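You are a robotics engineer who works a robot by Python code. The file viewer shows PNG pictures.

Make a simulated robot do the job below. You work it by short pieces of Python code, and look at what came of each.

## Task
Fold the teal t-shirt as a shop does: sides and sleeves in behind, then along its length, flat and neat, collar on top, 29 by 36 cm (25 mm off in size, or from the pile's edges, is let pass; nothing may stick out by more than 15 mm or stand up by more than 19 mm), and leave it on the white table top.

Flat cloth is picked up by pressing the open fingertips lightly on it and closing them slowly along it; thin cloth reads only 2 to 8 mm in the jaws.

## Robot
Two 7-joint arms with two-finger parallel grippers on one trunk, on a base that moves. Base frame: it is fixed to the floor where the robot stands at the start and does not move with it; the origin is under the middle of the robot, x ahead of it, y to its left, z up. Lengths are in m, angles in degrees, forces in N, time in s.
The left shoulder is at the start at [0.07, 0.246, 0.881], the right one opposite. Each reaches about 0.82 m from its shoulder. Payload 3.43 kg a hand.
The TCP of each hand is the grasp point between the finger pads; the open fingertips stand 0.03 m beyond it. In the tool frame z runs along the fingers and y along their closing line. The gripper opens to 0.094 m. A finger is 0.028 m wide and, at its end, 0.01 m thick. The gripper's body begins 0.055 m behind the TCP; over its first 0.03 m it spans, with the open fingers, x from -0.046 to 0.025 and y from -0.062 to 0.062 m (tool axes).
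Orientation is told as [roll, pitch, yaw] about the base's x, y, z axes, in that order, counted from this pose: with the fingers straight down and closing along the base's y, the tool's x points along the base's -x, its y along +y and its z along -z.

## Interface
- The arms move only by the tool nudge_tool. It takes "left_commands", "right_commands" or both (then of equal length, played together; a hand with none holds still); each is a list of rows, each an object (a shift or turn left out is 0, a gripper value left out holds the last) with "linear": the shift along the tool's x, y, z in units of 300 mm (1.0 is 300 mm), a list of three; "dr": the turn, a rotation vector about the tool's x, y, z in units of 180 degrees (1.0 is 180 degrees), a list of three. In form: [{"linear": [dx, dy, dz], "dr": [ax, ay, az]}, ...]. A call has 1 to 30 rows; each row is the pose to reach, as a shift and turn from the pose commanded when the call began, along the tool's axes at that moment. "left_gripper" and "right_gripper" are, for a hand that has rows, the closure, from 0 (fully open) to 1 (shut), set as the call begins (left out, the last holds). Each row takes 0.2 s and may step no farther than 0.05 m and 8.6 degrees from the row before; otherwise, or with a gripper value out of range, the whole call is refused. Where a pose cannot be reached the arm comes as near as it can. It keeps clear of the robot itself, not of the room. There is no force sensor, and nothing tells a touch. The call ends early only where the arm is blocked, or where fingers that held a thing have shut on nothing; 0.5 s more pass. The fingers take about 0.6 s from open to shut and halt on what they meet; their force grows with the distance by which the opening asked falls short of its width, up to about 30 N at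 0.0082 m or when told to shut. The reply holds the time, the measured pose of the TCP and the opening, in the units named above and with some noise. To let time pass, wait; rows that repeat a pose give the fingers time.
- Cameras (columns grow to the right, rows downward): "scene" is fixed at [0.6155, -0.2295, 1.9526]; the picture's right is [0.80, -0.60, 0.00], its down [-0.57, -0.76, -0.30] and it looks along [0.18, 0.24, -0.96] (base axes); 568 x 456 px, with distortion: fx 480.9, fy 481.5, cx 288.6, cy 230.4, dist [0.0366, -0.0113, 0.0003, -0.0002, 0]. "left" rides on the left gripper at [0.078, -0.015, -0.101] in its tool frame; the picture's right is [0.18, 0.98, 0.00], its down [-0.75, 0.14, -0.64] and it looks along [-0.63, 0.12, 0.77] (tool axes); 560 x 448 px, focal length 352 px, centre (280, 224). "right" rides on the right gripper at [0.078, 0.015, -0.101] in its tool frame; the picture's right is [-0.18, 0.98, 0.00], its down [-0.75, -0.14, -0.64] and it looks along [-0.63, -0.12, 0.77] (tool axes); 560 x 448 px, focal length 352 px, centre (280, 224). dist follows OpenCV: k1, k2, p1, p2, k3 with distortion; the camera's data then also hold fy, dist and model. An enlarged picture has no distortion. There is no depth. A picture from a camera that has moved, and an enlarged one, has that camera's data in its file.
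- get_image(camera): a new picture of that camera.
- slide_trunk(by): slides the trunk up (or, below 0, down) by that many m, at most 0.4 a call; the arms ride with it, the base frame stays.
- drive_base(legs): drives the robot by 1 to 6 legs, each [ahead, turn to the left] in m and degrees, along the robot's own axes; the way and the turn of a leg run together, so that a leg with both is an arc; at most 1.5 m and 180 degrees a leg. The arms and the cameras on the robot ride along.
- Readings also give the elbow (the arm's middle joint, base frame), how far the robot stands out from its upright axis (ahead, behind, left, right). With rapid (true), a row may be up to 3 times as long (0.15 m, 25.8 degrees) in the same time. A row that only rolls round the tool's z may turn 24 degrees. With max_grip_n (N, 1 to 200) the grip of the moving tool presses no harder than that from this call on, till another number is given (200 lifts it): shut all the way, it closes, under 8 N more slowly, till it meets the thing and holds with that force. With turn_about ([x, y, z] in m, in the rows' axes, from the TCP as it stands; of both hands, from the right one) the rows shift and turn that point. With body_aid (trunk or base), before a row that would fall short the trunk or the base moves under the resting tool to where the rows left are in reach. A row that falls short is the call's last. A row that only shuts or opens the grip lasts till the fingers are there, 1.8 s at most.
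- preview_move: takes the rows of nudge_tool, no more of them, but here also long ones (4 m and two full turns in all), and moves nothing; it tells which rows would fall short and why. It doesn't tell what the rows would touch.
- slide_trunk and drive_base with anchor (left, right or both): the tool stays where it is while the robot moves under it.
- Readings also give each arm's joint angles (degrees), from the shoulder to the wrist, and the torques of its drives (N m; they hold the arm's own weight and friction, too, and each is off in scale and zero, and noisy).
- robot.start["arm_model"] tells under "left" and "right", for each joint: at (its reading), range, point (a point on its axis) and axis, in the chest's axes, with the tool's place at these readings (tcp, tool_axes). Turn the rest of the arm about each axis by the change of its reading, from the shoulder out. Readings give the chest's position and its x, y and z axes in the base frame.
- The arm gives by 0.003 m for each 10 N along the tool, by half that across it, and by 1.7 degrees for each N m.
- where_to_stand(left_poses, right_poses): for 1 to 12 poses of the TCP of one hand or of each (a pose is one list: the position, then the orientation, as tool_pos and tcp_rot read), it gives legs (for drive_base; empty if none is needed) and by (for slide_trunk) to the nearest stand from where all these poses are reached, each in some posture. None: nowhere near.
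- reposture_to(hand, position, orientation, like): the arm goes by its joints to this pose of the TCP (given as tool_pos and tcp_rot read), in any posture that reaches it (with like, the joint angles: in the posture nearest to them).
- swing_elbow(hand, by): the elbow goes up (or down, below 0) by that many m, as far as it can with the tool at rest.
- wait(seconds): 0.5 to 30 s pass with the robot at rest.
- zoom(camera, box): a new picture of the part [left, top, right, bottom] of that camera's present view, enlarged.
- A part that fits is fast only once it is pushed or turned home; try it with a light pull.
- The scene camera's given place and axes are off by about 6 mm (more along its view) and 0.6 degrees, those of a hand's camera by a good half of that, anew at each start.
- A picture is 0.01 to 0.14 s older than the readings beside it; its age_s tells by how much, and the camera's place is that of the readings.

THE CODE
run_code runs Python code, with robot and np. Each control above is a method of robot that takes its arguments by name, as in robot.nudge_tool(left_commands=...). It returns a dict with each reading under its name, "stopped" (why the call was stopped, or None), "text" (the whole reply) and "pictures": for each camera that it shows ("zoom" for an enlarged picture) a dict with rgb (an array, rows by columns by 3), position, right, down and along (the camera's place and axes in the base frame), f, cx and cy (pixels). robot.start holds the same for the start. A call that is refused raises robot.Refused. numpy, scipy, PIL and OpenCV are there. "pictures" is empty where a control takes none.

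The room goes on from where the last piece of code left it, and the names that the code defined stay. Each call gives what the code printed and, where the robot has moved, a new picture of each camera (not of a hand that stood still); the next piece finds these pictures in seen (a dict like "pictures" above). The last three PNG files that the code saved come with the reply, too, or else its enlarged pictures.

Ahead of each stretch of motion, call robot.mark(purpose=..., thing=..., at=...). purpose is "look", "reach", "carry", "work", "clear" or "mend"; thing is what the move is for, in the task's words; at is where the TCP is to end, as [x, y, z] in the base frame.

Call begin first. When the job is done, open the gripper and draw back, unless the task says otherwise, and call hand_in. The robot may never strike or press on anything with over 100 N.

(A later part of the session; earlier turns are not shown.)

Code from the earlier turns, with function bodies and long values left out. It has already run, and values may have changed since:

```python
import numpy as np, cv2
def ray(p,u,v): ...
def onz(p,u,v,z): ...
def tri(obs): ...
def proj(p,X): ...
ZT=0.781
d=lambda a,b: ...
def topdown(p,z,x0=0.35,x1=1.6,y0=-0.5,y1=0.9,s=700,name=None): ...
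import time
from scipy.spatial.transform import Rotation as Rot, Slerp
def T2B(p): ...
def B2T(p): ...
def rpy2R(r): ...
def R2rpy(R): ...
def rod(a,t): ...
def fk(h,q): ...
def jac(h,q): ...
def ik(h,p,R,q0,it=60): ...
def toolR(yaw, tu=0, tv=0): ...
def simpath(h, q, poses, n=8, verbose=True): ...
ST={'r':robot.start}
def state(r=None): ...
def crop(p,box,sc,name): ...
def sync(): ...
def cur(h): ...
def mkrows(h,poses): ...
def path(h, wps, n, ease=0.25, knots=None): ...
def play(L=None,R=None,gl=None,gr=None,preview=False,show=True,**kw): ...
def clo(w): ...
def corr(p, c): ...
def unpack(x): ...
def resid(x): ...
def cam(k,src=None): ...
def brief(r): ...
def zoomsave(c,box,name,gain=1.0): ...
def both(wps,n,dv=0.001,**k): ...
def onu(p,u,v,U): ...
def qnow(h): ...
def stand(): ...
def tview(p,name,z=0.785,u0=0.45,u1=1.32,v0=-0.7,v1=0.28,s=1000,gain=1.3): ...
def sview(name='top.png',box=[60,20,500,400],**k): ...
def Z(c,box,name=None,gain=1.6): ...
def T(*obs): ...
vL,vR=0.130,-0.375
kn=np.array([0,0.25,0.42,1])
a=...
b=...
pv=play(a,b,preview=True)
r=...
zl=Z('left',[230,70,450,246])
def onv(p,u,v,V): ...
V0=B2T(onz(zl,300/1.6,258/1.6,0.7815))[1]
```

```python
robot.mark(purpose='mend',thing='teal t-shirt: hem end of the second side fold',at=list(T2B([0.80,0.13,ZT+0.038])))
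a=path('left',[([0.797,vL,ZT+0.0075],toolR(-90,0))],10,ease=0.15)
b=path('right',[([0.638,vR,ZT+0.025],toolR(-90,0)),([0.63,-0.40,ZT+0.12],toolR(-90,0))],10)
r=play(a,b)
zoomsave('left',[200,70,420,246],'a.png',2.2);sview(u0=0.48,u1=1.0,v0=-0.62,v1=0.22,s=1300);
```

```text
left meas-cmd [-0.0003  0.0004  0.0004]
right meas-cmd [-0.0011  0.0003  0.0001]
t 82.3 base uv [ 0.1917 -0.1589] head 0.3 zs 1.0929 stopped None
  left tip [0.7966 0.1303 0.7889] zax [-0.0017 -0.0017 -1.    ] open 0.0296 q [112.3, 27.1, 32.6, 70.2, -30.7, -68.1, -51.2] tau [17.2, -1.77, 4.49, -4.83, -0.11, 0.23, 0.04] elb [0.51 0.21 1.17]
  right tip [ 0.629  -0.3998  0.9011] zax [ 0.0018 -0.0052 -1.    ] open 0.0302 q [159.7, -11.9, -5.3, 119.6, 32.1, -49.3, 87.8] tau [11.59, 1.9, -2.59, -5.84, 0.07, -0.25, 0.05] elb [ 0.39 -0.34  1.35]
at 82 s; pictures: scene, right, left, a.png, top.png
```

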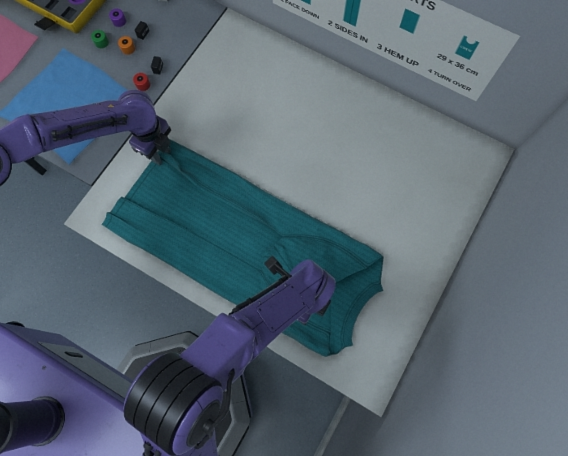

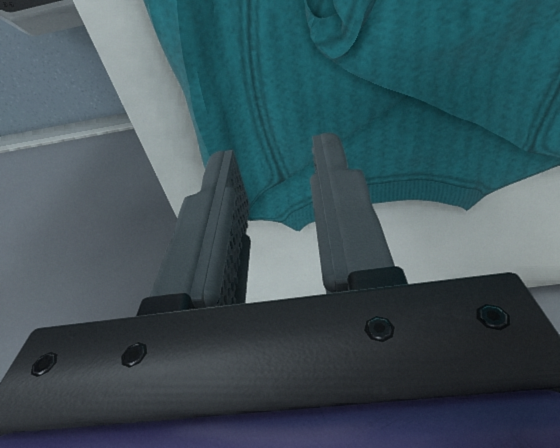

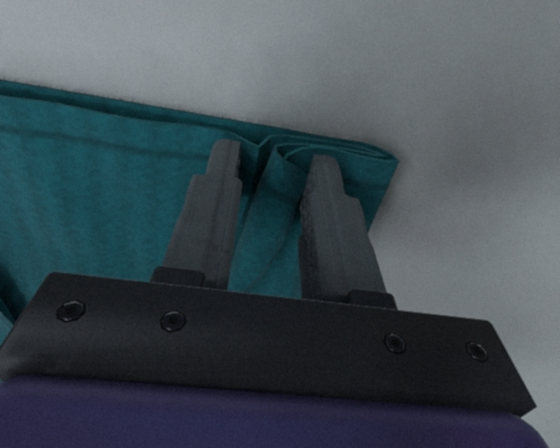

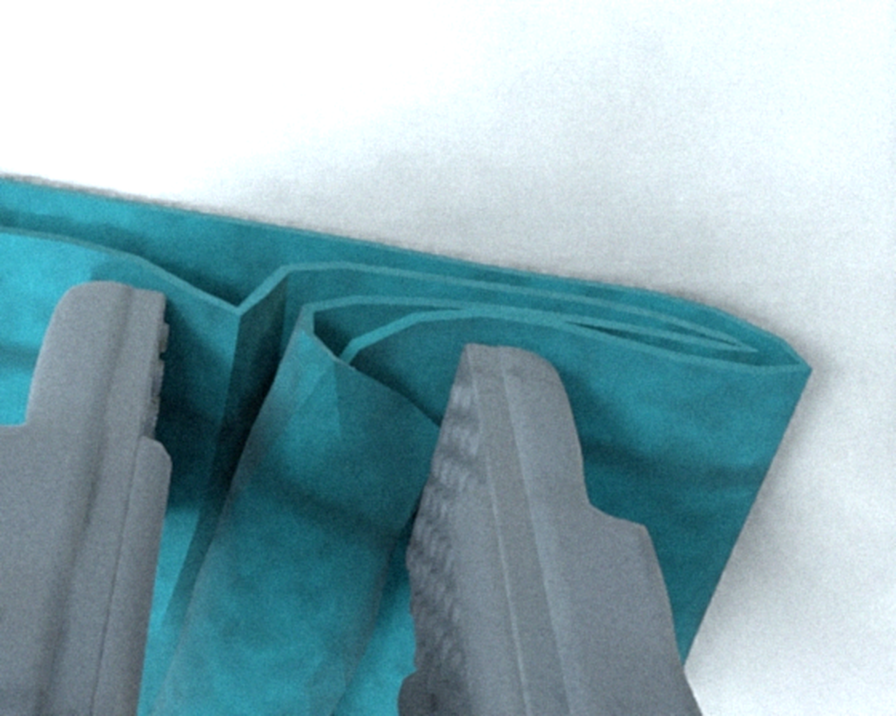

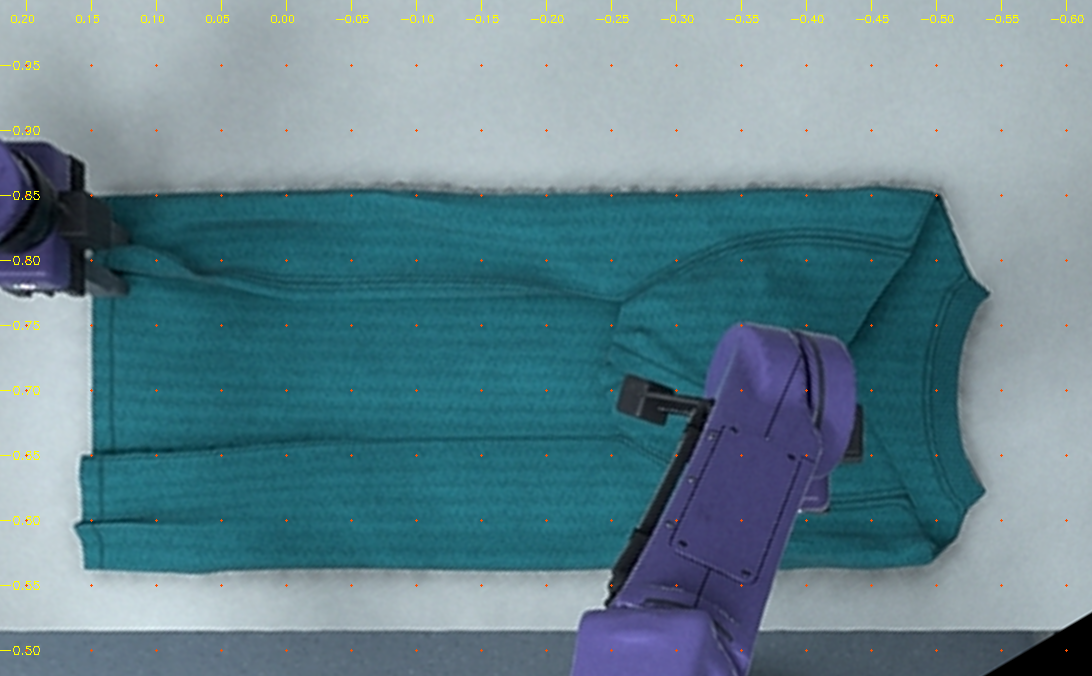

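```python
a=path('left',[([0.798,vL,ZT+0.015],toolR(-90,0)),([0.785,vL,ZT+0.0165],toolR(-90,0)),([0.755,vL,ZT+0.015],toolR(-90,0))],10,ease=0.15,knots=np.array([0,0.25,0.5,1]))
r=play(a,None)
zoomsave('left',[220,70,460,262],'a.png',2.2);
```

```text
left meas-cmd [-0.0002  0.0001  0.0004]
t 84.7 base uv [ 0.1917 -0.1589] head 0.3 zs 1.0926 stopped None
  left tip [0.7548 0.1301 0.7964] zax [ 0.     -0.0017 -1.    ] open 0.0296 q [120.0, 32.0, 29.4, 84.5, -36.3, -63.8, -46.5] tau [16.34, -2.98, 4.9, -3.96, 0.0, 0.15, 0.1] elb [0.49 0.23 1.2 ]
  right tip [ 0.6289 -0.3998  0.901 ] zax [ 0.0018 -0.0052 -1.    ] open 0.0302 q [159.7, -12.0, -5.3, 119.5, 32.1, -49.3, 87.9] tau [10.98, 1.79, -2.14, -5.52, 0.04, -0.15, 0.06] elb [ 0.39 -0.34  1.35]
at 85 s; pictures: scene, left, a.png
```

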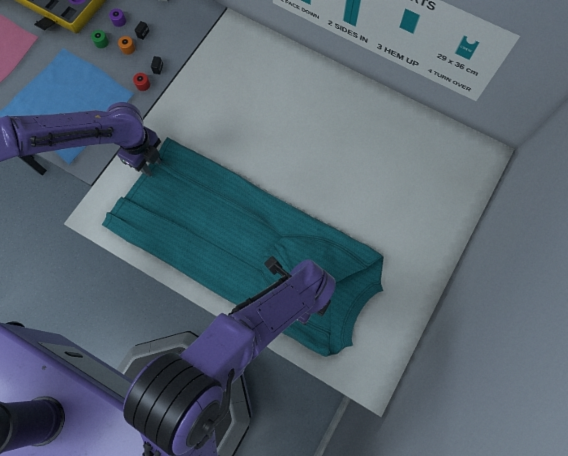

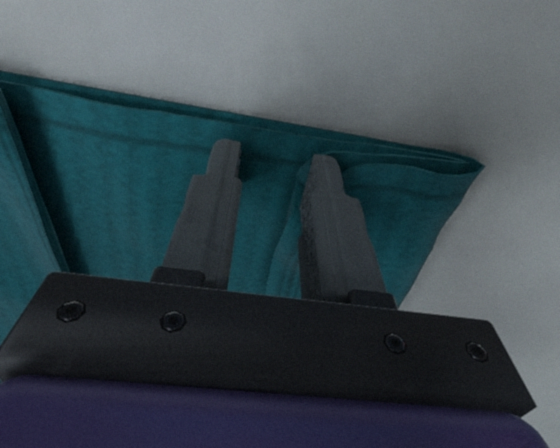

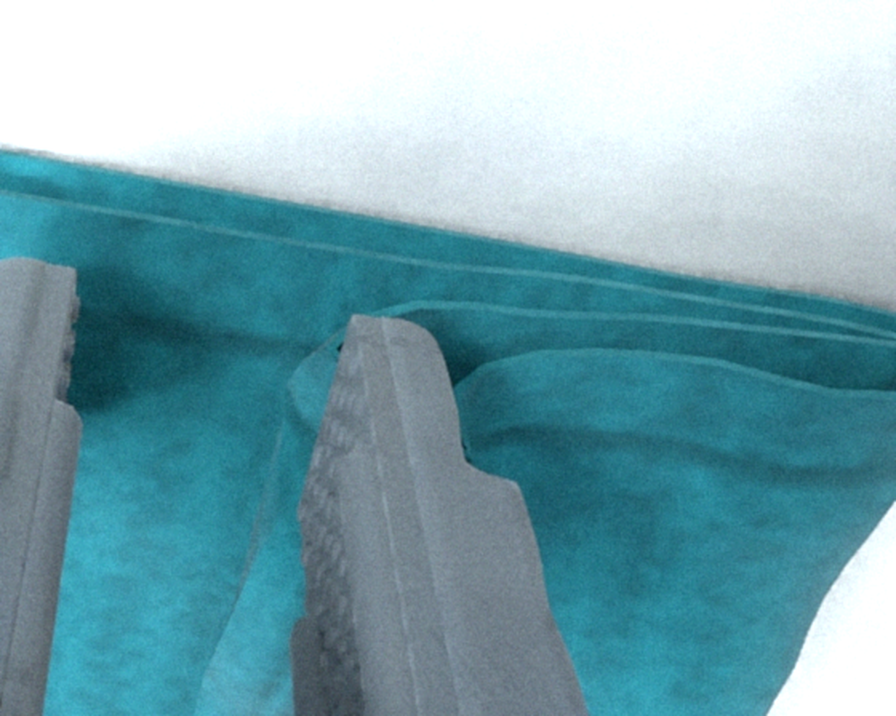

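```python
a=path('left',[([0.738,vL,ZT+0.014],toolR(-90,0)),([0.72,vL,ZT+0.028],toolR(-90,0)),([0.66,vL,ZT+0.06],toolR(-90,0))],10,ease=0.15,knots=np.array([0,0.3,0.55,1]))
r=play(a,None)
zoomsave('left',[60,30,560,330],'a.png',2.2);sview(u0=0.48,u1=1.0,v0=-0.62,v1=0.22,s=1300);
```

```text
left meas-cmd [-0.0003 -0.      0.0004]
t 87.3 base uv [ 0.1917 -0.1589] head 0.3 zs 1.093 stopped None
  left tip [0.6597 0.1299 0.8414] zax [ 0.     -0.0017 -1.    ] open 0.0296 q [141.1, 40.6, 19.9, 111.2, -43.2, -61.8, -37.0] tau [12.77, -4.81, 5.35, -3.33, 0.1, 0.01, 0.08] elb [0.42 0.27 1.25]
  right tip [ 0.629  -0.3998  0.9009] zax [ 0.0018 -0.0052 -1.    ] open 0.0302 q [159.7, -11.9, -5.3, 119.5, 32.1, -49.3, 87.8] tau [11.44, 1.25, -2.78, -6.16, 0.05, -0.12, 0.06] elb [ 0.39 -0.34  1.35]
at 87 s; pictures: scene, left, a.png, top.png
```

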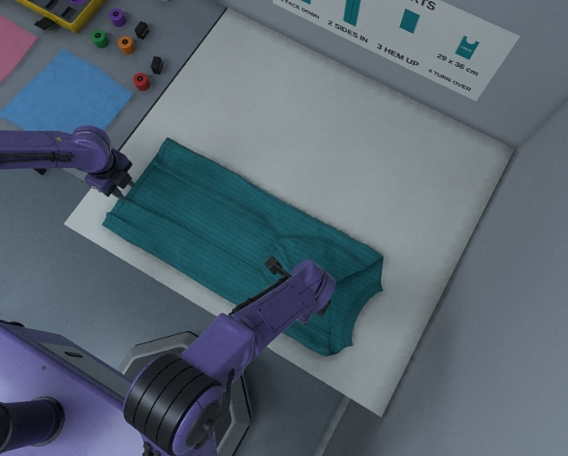

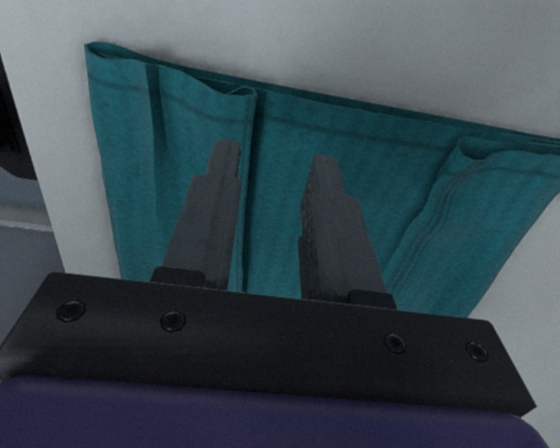

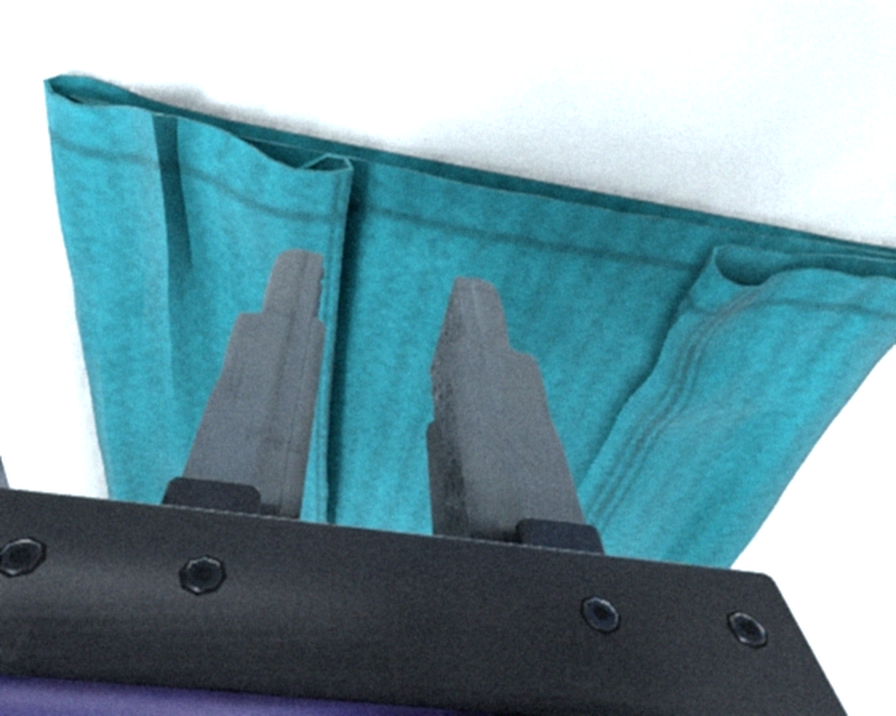

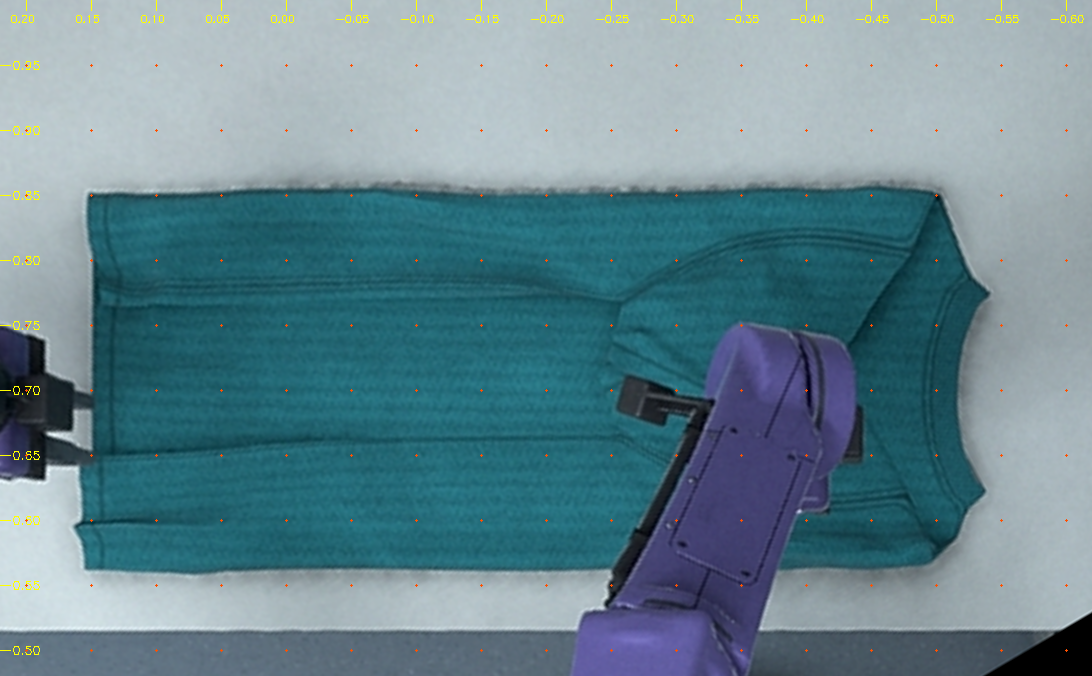

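```python
a=path('left',[([0.642,0.132,ZT+0.022],toolR(-90,0)),([0.642,0.132,ZT+0.011],toolR(-90,0)),([0.654,0.132,ZT+0.0105],toolR(-90,0)),([0.658,0.128,ZT+0.05],toolR(-90,0))],14,ease=0.12,knots=np.array([0,0.3,0.48,0.72,1]))
r=play(a,None)
zoomsave('left',[40,20,320,244],'a.png',2.2);sview(u0=0.48,u1=1.0,v0=-0.62,v1=0.22,s=1300);
```

```text
left meas-cmd [-0.0002 -0.0002  0.0001]
t 90.5 base uv [ 0.1917 -0.1589] head 0.3 zs 1.0923 stopped None
  left tip [0.6578 0.1278 0.8311] zax [-0.0017 -0.0017 -1.    ] open 0.0296 q [139.9, 39.9, 19.6, 111.4, -44.2, -59.9, -36.8] tau [12.85, -4.91, 5.58, -3.63, 0.08, 0.01, 0.03] elb [0.43 0.27 1.25]
  right tip [ 0.6296 -0.4001  0.9009] zax [ 0.0018 -0.0052 -1.    ] open 0.0302 q [159.6, -11.9, -5.4, 119.4, 32.1, -49.4, 87.9] tau [11.65, 1.45, -2.43, -6.03, 0.01, -0.11, 0.08] elb [ 0.39 -0.34  1.35]
at 91 s; pictures: scene, left, a.png, top.png
```

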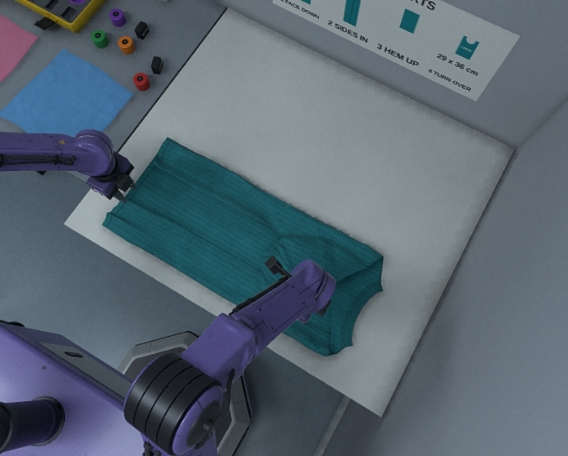

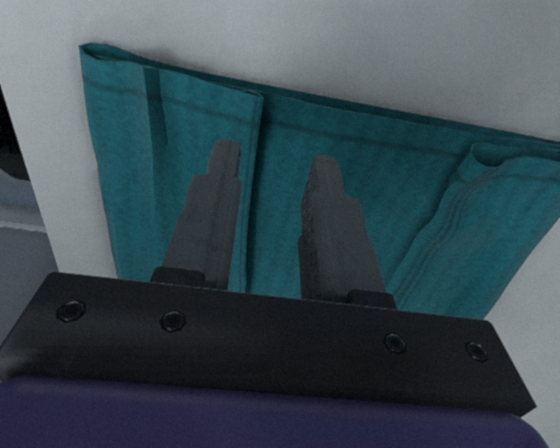

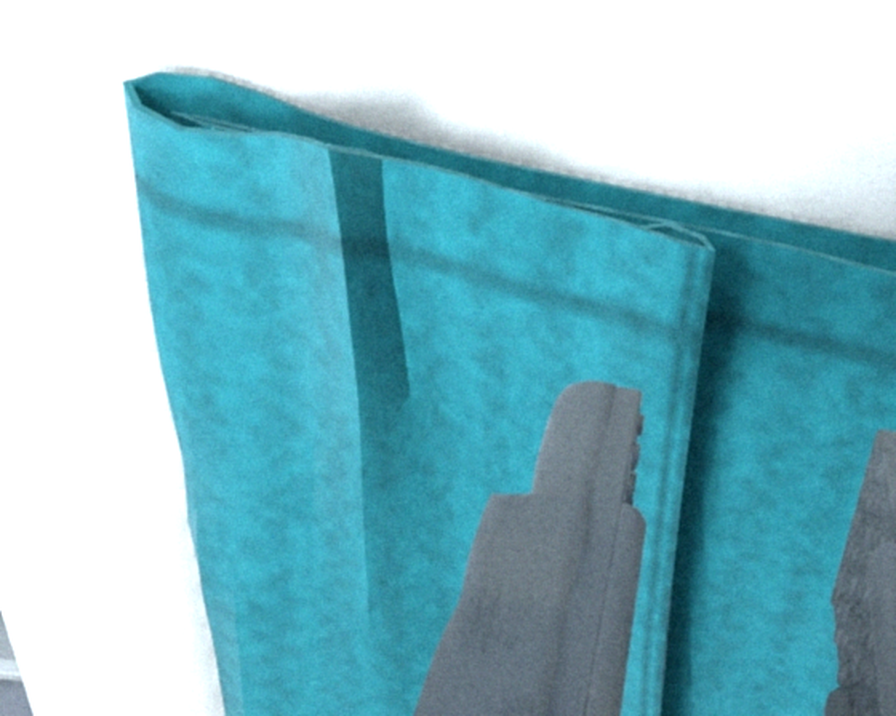

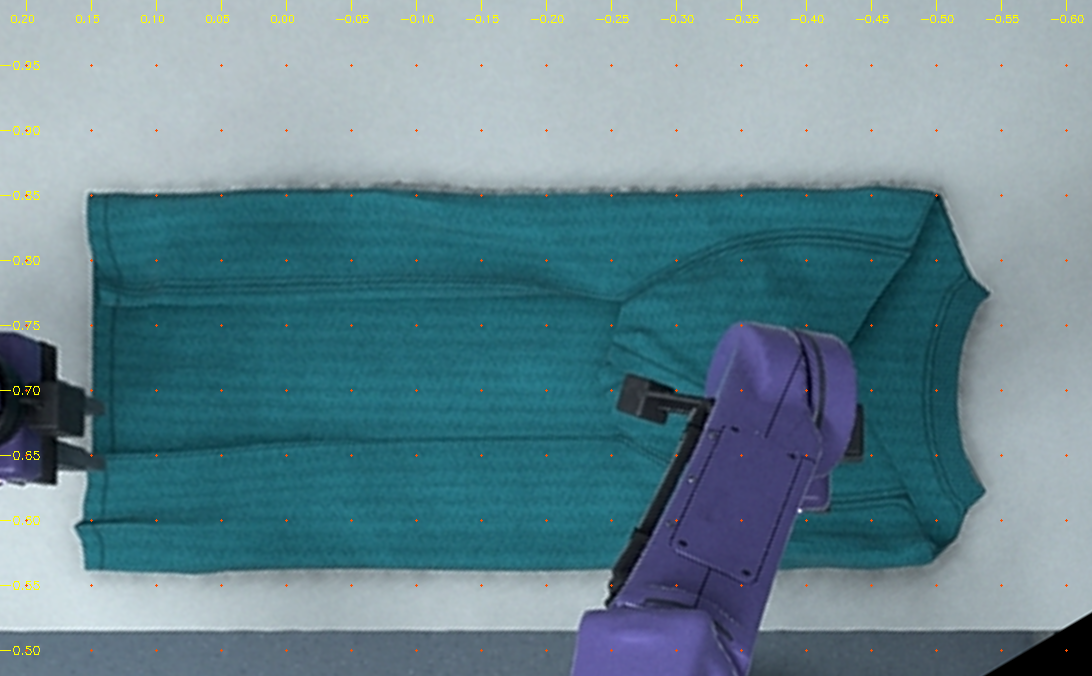

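```python
def segd(p1,q1,p2,q2):
    d1=q1-p1;d2=q2-p2;r=p1-p2;a=d1@d1+1e-12;e=d2@d2+1e-12;f=d2@r;c=d1@r;b=d1@d2;den=a*e-b*b
    s=np.clip((b*f-c*e)/den,0,1) if den>1e-10 else 0.
    t=(b*s+f)/e
    if t<0:t=0;s=np.clip(-c/a,0,1)
    elif t>1:t=1;s=np.clip((b-c)/a,0,1)
    return np.linalg.norm(p1+d1*s-p2-d2*t)
def caps(h,q):
    p,R,Ps,As=fk(h,q);sg=-1 if h=='left' else 1
    cm=p+R@np.array([0.085,0.015*sg,-0.11])
    return [(Ps[1],Ps[3],0.06),(Ps[3],Ps[5],0.055),(Ps[5],Ps[5]+R[:,2]*0.1,0.065),(cm,cm,0.03),(p-R[:,2]*0.06,p+R[:,2]*0.03,0.03)]
def boxd(p): return np.linalg.norm(np.maximum(0,np.abs(p-np.array([0,0,-0.02]))-np.array([0.135,0.165,0.13])))
def clear(ql,qr):
    A=caps('left',ql);B=caps('right',qr)
    d=min(segd(a[0],a[1],b[0],b[1])-a[2]-b[2] for a in A for b in B)
    c=min(boxd(a[0]+(a[1]-a[0])*s)-a[2] for X in (A,B) for i,a in enumerate(X) for s in ((1,) if i==0 else (0,.25,.5,.75,1)))
    return d,c
def local(tip,R,st):
    Rc=Rot.from_euler('z',st[2],degrees=True).as_matrix();c=np.array([st[0],st[1],st[3]])
    return Rc.T@(np.array(tip)-0.03*R[:,2]-c),Rc.T@R
def world(p,st): return Rot.from_euler('z',st[2],degrees=True).as_matrix()@p+np.array([st[0],st[1],st[3]])
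UN,UF=0.582,0.833
def drive(st,a,t,n=6):
    out=[];u,v,hd,z=st
    for i in range(n):
        m=np.radians(hd+t/n/2);u+=a/n*np.cos(m);v+=a/n*np.sin(m);hd+=t/n;out.append((u,v,hd,z))
    return out
def simC(seq,ql,qr,yl=0,yr=0,verbose=True):
    # seq of (v,h,tilt,stand)
    worst=[0,9,9,9,9]
    for v,hh,t,st,tag in seq:
        ql,el=ik('left',*local([UF,v,ZT+hh],toolR(yl,0,-t),st),ql,it=25);qr,er=ik('right',*local([UN,v,ZT+hh],toolR(yr,0,-t),st),qr,it=25)
        d,c=clear(ql,qr);e=world(fk('right',qr)[2][3],st);leg=np.hypot(st[0]-0.558,st[1]-0.195)
        worst=[max(worst[0],el,er),min(worst[1],d),min(worst[2],c),min(worst[3],e[1]),min(worst[4],leg)]
        if verbose and tag: print(tag,'v %.2f'%v,np.round(st,2),'err %.3f %.3f arm %.3f chest %.3f'%(el,er,d,c),ql.round(0),qr.round(0),'Relb',e.round(2),'leg %.2f'%leg)
    return worst,ql,qr
def hands(a,b,st,n=6,tag='h'): return [(*(np.array(a)+(np.array(b)-np.array(a))*(i+1)/n),st,tag if i==n-1 else '') for i in range(n)]
def plan(S1,vm,legs,ve,tend=30,hp=0.11,legs2=None,vm2=None):
    seq=hands((-0.495,0.08,0),(-0.495,0,0),S1,3,'pick')+hands((-0.495,0,0),(-0.49,hp,0),S1,3,'up')+hands((-0.49,hp,0),(vm,hp,10),S1,6,'mid')
    st=S1
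    for a,t in legs:
        D=drive(st,a,t);seq+=[(vm,hp,10,s,'drv' if s is D[-1] else '') for s in D];st=D[-1]
    if legs2:
        seq+=hands((vm,hp,10),(vm2,hp,10),st,5,'mid2');vm=vm2
        for a,t in legs2:
            D=drive(st,a,t);seq+=[(vm,hp,10,s,'drv2' if s is D[-1] else '') for s in D];st=D[-1]
    seq+=hands((vm,hp,10),(ve-0.06,0.08,tend),st,5,'pre')+hands((ve-0.06,0.08,tend),(ve,0.03,tend),st,3,'rel')+hands((ve,0.03,tend),(ve+0.06,0.03,0),st,3,'brush')
    return seq
qL0=np.array([120,-10,-20,60,30,-70,20.]);qR0=np.array([130,0,-10,85,20,-55,-20.])
for zs in (1.05,):
    w,_,_=simC(plan((0.36,-0.13,-45,zs),-0.32,[(-0.24,0),(0,25)],0.0),qL0,qR0);print(np.round(w,3))
```

```text
pick v -0.49 [  0.36  -0.13 -45.     1.05] err 0.000 0.000 arm 0.072 chest 0.087 [123. -23.  -1.  68.  33. -64.  72.] [151. -18.  17. 117.  22. -35. -24.] Relb [ 0.42 -0.4   1.27] leg 0.38
up v -0.49 [  0.36  -0.13 -45.     1.05] err 0.000 0.000 arm 0.072 chest 0.081 [136. -21.   2.  69.  36. -77.  77.] [168. -13.  20. 117.  26. -55. -16.] Relb [ 0.35 -0.36  1.32] leg 0.38
mid v -0.32 [  0.36  -0.13 -45.     1.05] err 0.000 0.000 arm 0.072 chest 0.030 [163.  -6.   0. 117.  32. -47.  45.] [170. -10.  57. 122.  -2. -56.  39.] Relb [ 0.33 -0.35  1.32] leg 0.38
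drv v -0.32 [  0.19   0.04 -45.     1.05] err 0.000 0.000 arm 0.061 chest 0.097 [113.  -3.  -3.  34.  37. -86.  69.] [138. -15.  34.  76.  -5. -73.  23.] Relb [ 0.27 -0.26  1.24] leg 0.40
drv v -0.32 [  0.19   0.04 -20.     1.05] err 0.078 0.000 arm 0.049 chest 0.129 [ 94. -23.  90.   2. -50. -86.  69.] [155.   5.  16. 107. -11. -60.  26.] Relb [ 0.31 -0.28  1.3 ] leg 0.40
pre v -0.06 [  0.19   0.04 -20.     1.05] err 0.068 0.000 arm -0.054 chest 0.077 [  90.   -1.  105.    2.  -39. -114.   58.] [140. -23.  52.  89. -17. -91.  84.] Relb [ 0.39 -0.15  1.24] leg 0.40
rel v 0.00 [  0.19   0.04 -20.     1.05] err 0.081 0.000 arm -0.069 chest 0.108 [  85.    6.  107.    2.  -39. -115.   50.] [ 111.  -23.   66.   77.  -34. -114.  109.] Relb [ 0.45 -0.17  1.13] leg 0.40
brush v 0.06 [  0.19   0.04 -20.     1.05] err 0.071 0.000 arm -0.059 chest 0.111 [  87.    0.   96.    2.  -51. -127.   67.] [102.  -8.  78.  87. -50. -92. 100.] Relb [ 0.46 -0.24  1.1 ] leg 0.40
[ 0.081 -0.07   0.03  -0.396  0.37 ]
at 91 s; pictures: none, as the robot has not moved
```

```python
state()
t0=time.time()
def seeds(h):
    return [np.array(x,float) for x in ([130,0,0,80,25,-60,20],[110,25,45,75,-30,-75,0],[120,-15,50,85,-20,-80,50],[120,-15,-40,80,60,-70,20],[110,20,-45,75,70,-75,20])]
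def best(st,v,hh,t,yl=0,yr=0):
    SL=[ik('left',*local([UF,v,ZT+hh],toolR(yl,0,-t),st),q,it=25) for q in seeds('left')];SL=[q for q,e in SL if e<0.001 and q[3]>25]
    if not SL: return 'L'
    SR=[ik('right',*local([UN,v,ZT+hh],toolR(yr,0,-t),st),q,it=25) for q in seeds('right')];SR=[q for q,e in SR if e<0.001 and q[3]>25]
    if not SR: return 'R'
    return max(min(clear(a,b)) for a in SL for b in SR)
for ur in (0.22,0.28,0.34,0.40):
    for hd in (-15,-30,-45,-60):
        row=[]
        for dv in (-0.5,-0.42,-0.34,-0.26,-0.18,-0.1):
            b=best((ur,0,hd,1.07),dv,0.1,10)
            row.append('   %s '%b if isinstance(b,str) else '%5.2f'%b)
        print(ur,hd,' '.join(row))
print(time.time()-t0)
```

```text
t 90.5 base uv [ 0.1917 -0.1589] head 0.3 zs 1.0923 stopped None
  left tip [0.6578 0.1278 0.8311] zax [-0.0017 -0.0017 -1.    ] open 0.0296 q [139.9, 39.9, 19.6, 111.4, -44.2, -59.9, -36.8] tau [12.85, -4.91, 5.58, -3.63, 0.08, 0.01, 0.03] elb [0.43 0.27 1.25]
  right tip [ 0.6296 -0.4001  0.9009] zax [ 0.0018 -0.0052 -1.    ] open 0.0302 q [159.6, -11.9, -5.4, 119.4, 32.1, -49.4, 87.9] tau [11.65, 1.45, -2.43, -6.03, 0.01, -0.11, 0.08] elb [ 0.39 -0.34  1.35]
0.22 -15    L     L     L     L   0.06  0.07
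0.22 -30    L     L     L   0.07  0.07  0.07
0.22 -45    L     L   0.07  0.07  0.07  0.07
0.22 -60    L   0.07  0.07  0.07    R     R 
0.28 -15    L     L     L   0.07  0.07  0.06
0.28 -30    L     L   0.07  0.07  0.07  0.05
0.28 -45    L   0.07  0.07  0.07  0.07  0.03
0.28 -60  0.07  0.07  0.07  0.07  0.07    R 
0.34 -15    L     L     L     R   0.02  0.00
0.34 -30    L     L   0.07  0.07  0.04  0.00
0.34 -45    L   0.07  0.07  0.07  0.05 -0.01
0.34 -60  0.07  0.07  0.07  0.07  0.04 -0.03
0.4 -15    L     L     R     R     R  -0.03
0.4 -30    L   0.07  0.07    R  -0.01 -0.03
0.4 -45    L   0.07  0.07  0.06  0.00 -0.03
0.4 -60  0.07  0.07  0.07  0.07  0.01    L 
3.0115926265716553
at 91 s; pictures: none, as the robot has not moved
```

```python
def plan2(S1,vm,legs,vm2,legs2,ve):
    seq=hands((-0.495,0.10,0),(-0.495,0,0),S1,3,'pick')+hands((-0.495,0,0),(-0.51,0.08,0),S1,3,'up')+hands((-0.51,0.08,0),(vm,0.085,0),S1,6,'mid')
    st=S1
    for a,t in legs:
        D=drive(st,a,t);seq+=[(vm,0.085,0,s,'drv' if s is D[-1] else '') for s in D];st=D[-1]
    seq+=hands((vm,0.085,0),(vm2,0.12,0),st,6,'mid2')
    for a,t in legs2:
        D=drive(st,a,t);seq+=[(vm2,0.12,0,s,'drv2' if s is D[-1] else '') for s in D];st=D[-1]
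    seq+=hands((vm2,0.12,0),(ve-0.08,0.10,0),st,5,'pre')+hands((ve-0.08,0.10,0),(ve,0.03,0),st,3,'rel')+hands((ve,0.03,0),(ve+0.05,0.03,0),st,3,'brush')
    return seq
def toS1(S1,yl,yr):
    # arms move (relative to the chest) to the pre-pick pose
    q={}
    for h,U,y in (('left',UF,yl),('right',UN,yr)):
        qq=qnow(h);p0,Rs,_,_=fk(h,qq);p,R=local([U,-0.495,ZT+0.10],toolR(y),S1);sl=Slerp([0,1],Rot.from_matrix([Rs,R]))
        for s in np.linspace(0,1,16)[1:]: qq,e=ik(h,p0+(p-p0)*s,sl(s).as_matrix(),qq)
        q[h]=qq
    return q['left'],q['right']
zs=1.092
for S1,vm,legs,vm2,legs2,ve in [((0.36,-0.14,-58,zs),-0.33,[(-0.27,0)],-0.16,[(-0.03,32)],0.02),
                                ((0.36,-0.12,-58,zs),-0.30,[(-0.25,0)],-0.14,[(-0.04,36)],0.02)]:
    ql,qr=toS1(S1,180,0)
    w,_,_=simC(plan2(S1,vm,legs,vm2,legs2,ve),ql,qr,180,0);print(np.round(w,3),'\n')
```

```text
pick v -0.49 [  0.36  -0.14 -58.     1.09] err 0.000 0.000 arm 0.121 chest 0.105 [116.  28.  36.  88. -43. -63. -66.] [134. -14.  32. 103. -16. -39.   6.] Relb [ 0.38 -0.47  1.27] leg 0.39
up v -0.51 [  0.36  -0.14 -58.     1.09] err 0.000 0.000 arm 0.121 chest 0.107 [123.  28.  39.  86. -34. -74. -65.] [142.  -7.  36. 104. -11. -51.   7.] Relb [ 0.33 -0.47  1.3 ] leg 0.39
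mid v -0.33 [  0.36  -0.14 -58.     1.09] err 0.000 0.000 arm 0.121 chest 0.046 [153.  57.  17. 124. -51. -75. -58.] [156. -19.  56. 113.  -4. -45.  24.] Relb [ 0.35 -0.37  1.33] leg 0.39
drv v -0.33 [  0.22   0.09 -58.     1.09] err 0.000 0.000 arm 0.100 chest 0.118 [102.  18.  44.  34. -20. -94. -87.] [118. -21.  34.  54.  -1. -78.   8.] Relb [ 0.28 -0.24  1.2 ] leg 0.36
mid2 v -0.16 [  0.22   0.09 -58.     1.09] err 0.000 0.000 arm 0.119 chest 0.090 [135.  52.  31.  88. -37. -86. -79.] [129. -23.  56.  72. -13. -77.  33.] Relb [ 0.27 -0.21  1.24] leg 0.36
drv2 v -0.16 [  0.19   0.11 -26.     1.09] err 0.024 0.000 arm 0.069 chest 0.139 [102.  -9.  47.  24. -14. -97. -98.] [142.   9.  36. 104. -19. -62.  40.] Relb [ 0.32 -0.25  1.3 ] leg 0.37
pre v -0.06 [  0.19   0.11 -26.     1.09] err 0.000 0.000 arm 0.074 chest 0.112 [ 112.    6.   39.   51.  -15.  -86. -102.] [140.  -4.  43. 102. -16. -58.  49.] Relb [ 0.35 -0.2   1.3 ] leg 0.37
rel v 0.02 [  0.19   0.11 -26.     1.09] err 0.000 0.000 arm 0.084 chest 0.095 [ 114.   17.   34.   69.  -26.  -70. -108.] [133. -19.  44.  95. -18. -50.  55.] Relb [ 0.39 -0.13  1.26] leg 0.37
brush v 0.07 [  0.19   0.11 -26.     1.09] err 0.000 0.000 arm 0.084 chest 0.091 [ 118.   24.   31.   78.  -29.  -67. -110.] [130. -23.  50.  90. -21. -55.  63.] Relb [ 0.4  -0.12  1.24] leg 0.37
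[ 0.024  0.048  0.046 -0.469  0.345] 

pick v -0.49 [  0.36  -0.12 -58.     1.09] err 0.000 0.000 arm 0.121 chest 0.110 [113.  25.  38.  83. -40. -65. -67.] [132. -12.  31. 101. -16. -40.   5.] Relb [ 0.37 -0.46  1.26] leg 0.37
up v -0.51 [  0.36  -0.12 -58.     1.09] err 0.000 0.000 arm 0.121 chest 0.111 [121.  25.  41.  81. -32. -76. -66.] [141.  -5.  34. 102. -11. -53.   5.] Relb [ 0.33 -0.46  1.3 ] leg 0.37
mid v -0.30 [  0.36  -0.12 -58.     1.09] err 0.000 0.000 arm 0.121 chest 0.039 [156.  60.  15. 126. -52. -76. -58.] [157. -20.  58. 113.  -3. -45.  25.] Relb [ 0.35 -0.35  1.33] leg 0.37
drv v -0.30 [  0.23   0.09 -58.     1.09] err 0.000 0.000 arm 0.112 chest 0.109 [110.  26.  42.  52. -25. -87. -84.] [124. -21.  36.  63.  -1. -73.  10.] Relb [ 0.28 -0.23  1.22] leg 0.35
mid2 v -0.14 [  0.23   0.09 -58.     1.09] err 0.000 0.000 arm 0.121 chest 0.085 [139.  55.  28.  94. -39. -86. -77.] [132. -23.  57.  76. -12. -74.  34.] Relb [ 0.28 -0.2   1.25] leg 0.35
drv2 v -0.14 [  0.2    0.12 -22.     1.09] err 0.031 0.000 arm 0.067 chest 0.139 [101. -12.  48.  23. -14. -98. -99.] [145.  10.  33. 109. -18. -59.  41.] Relb [ 0.33 -0.24  1.31] leg 0.37
pre v -0.06 [  0.2    0.12 -22.     1.09] err 0.000 0.000 arm 0.059 chest 0.118 [ 108.   -5.   35.   37.   -5.  -91. -106.] [143.  -0.  39. 107. -16. -55.  48.] Relb [ 0.35 -0.19  1.31] leg 0.37
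rel v 0.02 [  0.2    0.12 -22.     1.09] err 0.000 0.000 arm 0.073 chest 0.099 [ 112.    6.   30.   61.  -16.  -70. -113.] [136. -16.  41. 101. -18. -46.  54.] Relb [ 0.4  -0.13  1.27] leg 0.37
brush v 0.07 [  0.2    0.12 -22.     1.09] err 0.000 0.000 arm 0.074 chest 0.087 [ 117.   13.   27.   71.  -19.  -66. -116.] [135. -22.  45.  95. -15. -49.  58.] Relb [ 0.4  -0.09  1.26] leg 0.37
[ 0.031  0.047  0.039 -0.46   0.335]
at 91 s; pictures: none, as the robot has not moved
```

```python
for S1,vm,legs,vm2,legs2,ve in [((0.36,-0.13,-58,zs),-0.32,[(-0.26,0)],-0.14,[(0,24)],0.03)]:
    ql,qr=toS1(S1,180,0)
    w,_,_=simC(plan2(S1,vm,legs,vm2,legs2,ve),ql,qr,180,0);print(np.round(w,3),'\n')
s0=stand();print(s0)
# way there: arcs
for legs in ([(0.0,12),(0.16,0),(0.0,-70)],[(0.17,0),(0,-58)],[(0.19,0),(-0.03,-58)]):
    st=s0
    for a_,t_ in legs: st=drive(st,a_,t_)[-1]
    print(legs,np.round(st,3))
S1=(0.36,-0.155,-58,zs)
ql,qr=toS1(S1,180,0)
w,_,_=simC(plan2(S1,-0.33,[(-0.275,0)],-0.15,[(0,24)],0.02),ql,qr,180,0);print(np.round(w,3))
```

```text
pick v -0.49 [  0.36  -0.13 -58.     1.09] err 0.000 0.000 arm 0.121 chest 0.108 [115.  27.  37.  85. -42. -64. -67.] [133. -13.  31. 102. -16. -40.   6.] Relb [ 0.37 -0.46  1.26] leg 0.38
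up v -0.51 [  0.36  -0.13 -58.     1.09] err 0.000 0.000 arm 0.121 chest 0.109 [122.  27.  40.  84. -33. -75. -65.] [141.  -6.  35. 103. -11. -52.   6.] Relb [ 0.33 -0.46  1.3 ] leg 0.38
mid v -0.32 [  0.36  -0.13 -58.     1.09] err 0.000 0.000 arm 0.121 chest 0.046 [153.  57.  17. 124. -51. -75. -58.] [156. -19.  56. 113.  -4. -45.  24.] Relb [ 0.35 -0.36  1.33] leg 0.38
drv v -0.32 [  0.22   0.09 -58.     1.09] err 0.000 0.000 arm 0.106 chest 0.115 [106.  21.  43.  42. -22. -91. -86.] [121. -21.  35.  58.  -1. -76.   9.] Relb [ 0.28 -0.24  1.21] leg 0.35
mid2 v -0.14 [  0.22   0.09 -58.     1.09] err 0.000 0.000 arm 0.120 chest 0.088 [139.  55.  28.  93. -39. -86. -78.] [130. -23.  58.  74. -14. -76.  36.] Relb [ 0.28 -0.2   1.24] leg 0.35
drv2 v -0.14 [  0.22   0.09 -34.     1.09] err 0.000 0.000 arm 0.100 chest 0.120 [113.  14.  49.  58. -25. -90. -89.] [140.   1.  45. 102. -18. -63.  43.] Relb [ 0.32 -0.25  1.3 ] leg 0.35
pre v -0.05 [  0.22   0.09 -34.     1.09] err 0.000 0.000 arm 0.105 chest 0.099 [121.  30.  44.  80. -34. -81. -90.] [140. -11.  51.  99. -16. -59.  51.] Relb [ 0.35 -0.2   1.29] leg 0.35
rel v 0.03 [  0.22   0.09 -34.     1.09] err 0.000 0.000 arm 0.108 chest 0.088 [120.  43.  37.  92. -46. -71. -94.] [128. -23.  55.  91. -28. -57.  65.] Relb [ 0.4  -0.16  1.24] leg 0.35
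brush v 0.08 [  0.22   0.09 -34.     1.09] err 0.000 0.000 arm 0.104 chest 0.060 [125.  51.  33.  98. -50. -72. -95.] [113. -23.  66.  85. -43. -72.  82.] Relb [ 0.42 -0.17  1.18] leg 0.35
[ 0.     0.1    0.046 -0.465  0.34 ] 

(np.float64(0.19095397107739057), np.float64(-0.15563380394302223), 0.29999999999999716, np.float64(1.0923))
[(0.0, 12), (0.16, 0), (0.0, -70)] [  0.347  -0.122 -57.7     1.092]
[(0.17, 0), (0, -58)] [  0.361  -0.155 -57.7     1.092]
[(0.19, 0), (-0.03, -58)] [  0.356  -0.141 -57.7     1.092]
pick v -0.49 [  0.36  -0.16 -58.     1.09] err 0.000 0.000 arm 0.121 chest 0.101 [118.  30.  35.  92. -45. -62. -65.] [135. -16.  33. 104. -16. -38.   8.] Relb [ 0.38 -0.48  1.27] leg 0.40
up v -0.51 [  0.36  -0.16 -58.     1.09] err 0.000 0.000 arm 0.121 chest 0.104 [125.  30.  38.  90. -35. -73. -65.] [143.  -8.  37. 105. -11. -50.   8.] Relb [ 0.34 -0.48  1.31] leg 0.40
mid v -0.33 [  0.36  -0.16 -58.     1.09] err 0.000 0.000 arm 0.121 chest 0.036 [158.  60.  13. 127. -52. -77. -58.] [157. -20.  58. 113.  -3. -45.  26.] Relb [ 0.35 -0.38  1.33] leg 0.40
drv v -0.33 [  0.21   0.08 -58.     1.09] err 0.000 0.000 arm 0.103 chest 0.115 [105.  21.  44.  40. -21. -92. -87.] [119. -22.  35.  55.  -0. -78.   9.] Relb [ 0.28 -0.25  1.2 ] leg 0.36
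mid2 v -0.15 [  0.21   0.08 -58.     1.09] err 0.000 0.000 arm 0.118 chest 0.094 [139.  56.  28.  91. -39. -87. -79.] [126. -23.  61.  72. -18. -79.  39.] Relb [ 0.27 -0.22  1.23] leg 0.36
drv2 v -0.15 [  0.21   0.08 -34.     1.09] err 0.000 0.000 arm 0.096 chest 0.127 [113.  14.  49.  56. -24. -91. -90.] [136.   2.  49. 100. -22. -66.  47.] Relb [ 0.32 -0.28  1.29] leg 0.36
pre v -0.06 [  0.21   0.08 -34.     1.09] err 0.000 0.000 arm 0.102 chest 0.104 [120.  30.  44.  79. -33. -82. -91.] [136. -10.  54.  97. -21. -63.  55.] Relb [ 0.35 -0.22  1.28] leg 0.36
rel v 0.02 [  0.21   0.08 -34.     1.09] err 0.000 0.000 arm 0.105 chest 0.094 [120.  43.  37.  91. -46. -72. -95.] [125. -23.  56.  89. -29. -59.  66.] Relb [ 0.39 -0.18  1.23] leg 0.36
brush v 0.07 [  0.21   0.08 -34.     1.09] err 0.000 0.000 arm 0.101 chest 0.066 [125.  51.  34.  96. -50. -72. -97.] [110. -23.  67.  83. -45. -75.  83.] Relb [ 0.41 -0.19  1.17] leg 0.36
[ 0.     0.096  0.036 -0.476  0.353]
at 91 s; pictures: none, as the robot has not moved
```

```python
robot.mark(purpose='reach',thing='teal t-shirt, both shoulder corners of the folded strip',at=list(T2B([UN,-0.495,ZT+0.03])))
S1=(0.36,-0.15,-58,s0[3])
tg={}
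for h,U,y in (('left',UF,180),('right',UN,0)):
    p,R=local([U,-0.495,ZT+0.10],toolR(y),S1);Rc=Rot.from_euler('z',s0[2],degrees=True).as_matrix()
    Rw=Rc@R;tg[h]=(world(p,s0)+0.03*Rw[:,2],Rw);print(h,tg[h][0])
a=path('left',[tg['left']],22,ease=0.15);b=path('right',[tg['right']],22,ease=0.15)
pv=play(a,b,preview=True)
if 'every row' in pv['text']:
    r=play(a,b,gl=clo(0.038),gr=clo(0.038))
    sview('top0.png',u0=0.48,u1=1.0,v0=-0.62,v1=0.22,s=1300)
    r=robot.drive_base(legs=[[0.178,0],[-0.012,-58.3]]);ST['r']=r;state();sync()
```

```text
left [0.733  0.0655 0.881 ]
right [ 0.6011 -0.148   0.881 ]
every row is in reach
left meas-cmd [-0.0009  0.0003 -0.0001]
right meas-cmd [-0.0004  0.0005  0.    ]
t 95.4 base uv [ 0.1917 -0.1589] head 0.3 zs 1.0923 stopped None
  left tip [0.732  0.0659 0.8809] zax [-0.003   0.0018 -1.    ] open 0.0374 q [129.1, 31.8, 37.1, 93.0, -33.9, -75.0, -63.8] tau [14.99, -2.39, 5.65, -4.47, 0.01, 0.15, 0.06] elb [0.47 0.23 1.24]
  right tip [ 0.6008 -0.1477  0.881 ] zax [ 0.0021 -0.0033 -1.    ] open 0.0383 q [146.7, -7.2, 39.0, 106.3, -8.2, -52.6, 8.8] tau [11.81, 5.4, 1.78, -6.13, -0.03, -0.18, -0.01] elb [ 0.44 -0.35  1.32]
t 99.7 base uv [ 0.3569 -0.1492] head -58.5 zs 1.0923 stopped None
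  left tip [ 0.8272 -0.4983  0.8808] zax [-0.     -0.0017 -1.    ] open 0.0374 q [129.1, 31.9, 37.1, 93.0, -34.1, -74.8, -64.4] tau [15.63, -1.72, 6.29, -4.38, 0.03, 0.14, 0.08] elb [ 0.83 -0.19  1.24]
  right tip [ 0.5759 -0.496   0.881 ] zax [-0.     -0.0035 -1.    ] open 0.0383 q [146.8, -7.2, 39.0, 106.4, -8.2, -52.5, 8.8] tau [11.49, 6.01, 2.25, -6.25, 0.13, -0.27, 0.13] elb [ 0.32 -0.46  1.32]
at 100 s; pictures: scene, right, left, top0.png
```

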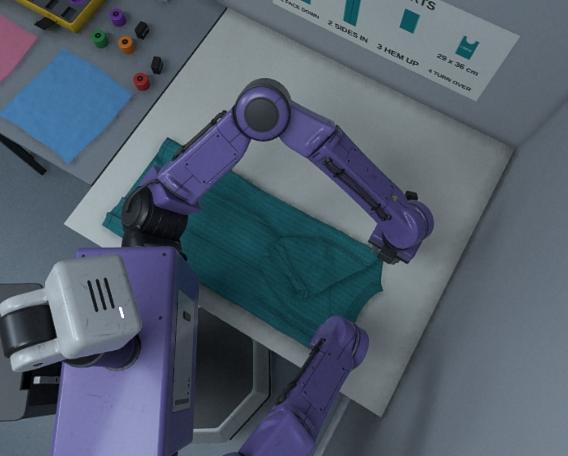

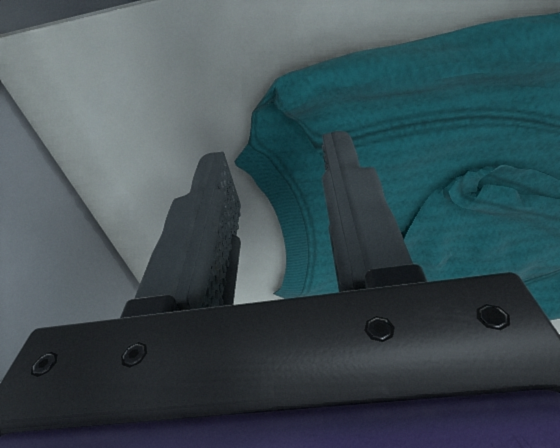

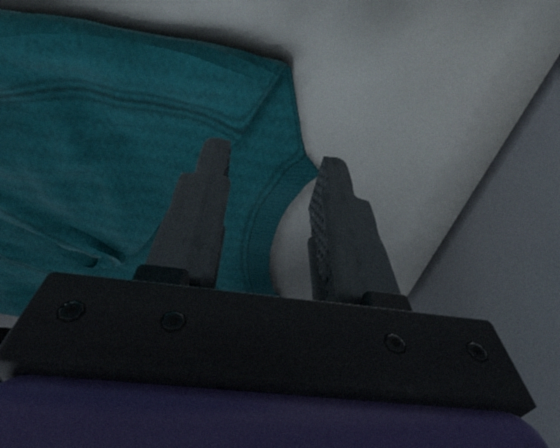

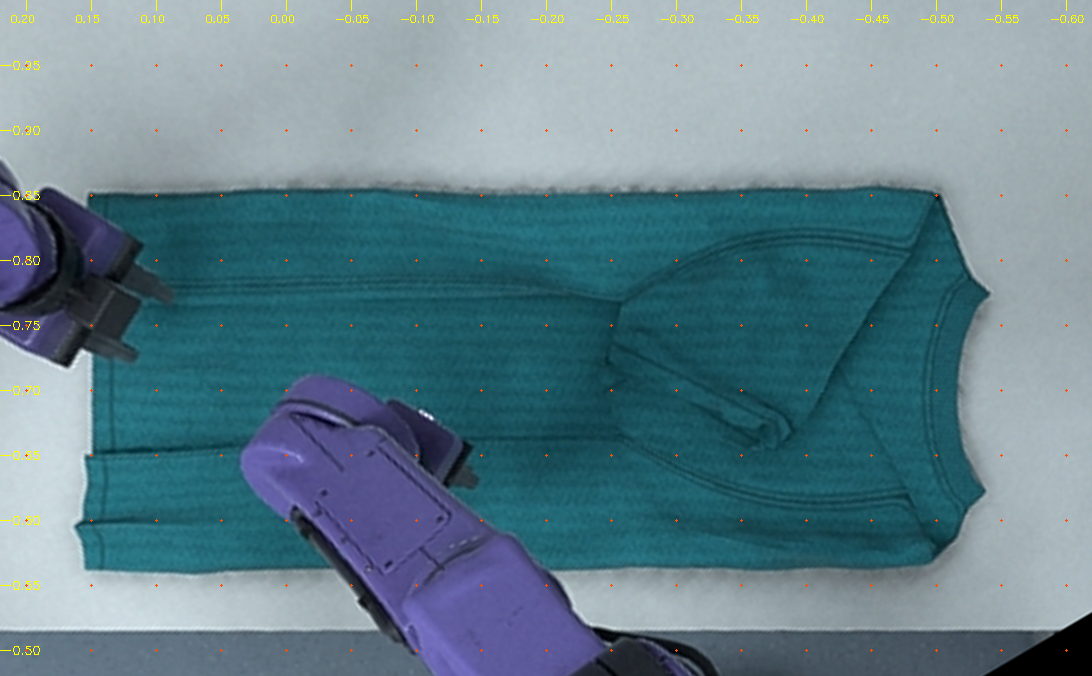

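```python
P8={k:dict(v) for k,v in seen.items()}
Lc,Rc_,Sc=cam('left'),cam('right'),cam('scene')
zr=Z('right',[215,50,365,170],'b.png',1.6);zl=Z('left',[200,30,350,150],'a.png',2.4);zc_=Z('right',[400,130,550,250],'c.png',1.6)
print('far corner',B2T(tri([(Lc,291,63),(Sc,383,257)])[0]),B2T(onz(Lc,291,63,0.787)))
print('far shoulder pt',B2T(tri([(Lc,243,133),(Sc,366,269)])[0]),B2T(onz(Lc,243,133,0.79)))
for px in [(305,152),(150,27),(0,10),(262,56)]: print('L',px,B2T(onz(Lc,*px,0.787)))
for px in [(276,80),(253,112),(236,161),(360,50),(275,105),(305,131),(279,296)]: print('R',px,B2T(onz(Rc_,*px,0.787)),B2T(onz(Rc_,*px,0.797)))
print('curl',B2T(tri([(Rc_,470,170),(Sc,301,296)])[0]))
```

```text
far corner [ 0.8485 -0.5026  0.7886] [ 0.8481 -0.5025  0.787 ]
far shoulder pt [ 0.7996 -0.4795  0.7903] [ 0.7996 -0.4785  0.79  ]
L (305, 152) [ 0.7908 -0.5235  0.787 ]
L (150, 27) [ 0.8539 -0.4199  0.787 ]
L (0, 10) [ 0.8488 -0.339   0.787 ]
L (262, 56) [ 0.8491 -0.4847  0.787 ]
R (276, 80) [ 0.5688 -0.4968  0.787 ] [ 0.5657 -0.496   0.797 ]
R (253, 112) [ 0.5858 -0.5157  0.787 ] [ 0.582  -0.5141  0.797 ]
R (236, 161) [ 0.6189 -0.5367  0.787 ] [ 0.6135 -0.5341  0.797 ]
R (360, 50) [ 0.5616 -0.4449  0.787 ] [ 0.5588 -0.4465  0.797 ]
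R (275, 105) [ 0.5841 -0.5006  0.787 ] [ 0.5803 -0.4997  0.797 ]
R (305, 131) [ 0.6056 -0.4843  0.787 ] [ 0.6009 -0.484   0.797 ]
R (279, 296) [ 0.7753 -0.5364  0.787 ] [ 0.763  -0.5339  0.797 ]
curl [ 0.6585 -0.3736  0.7904]
at 100 s; pictures: b.png, a.png, c.png
```

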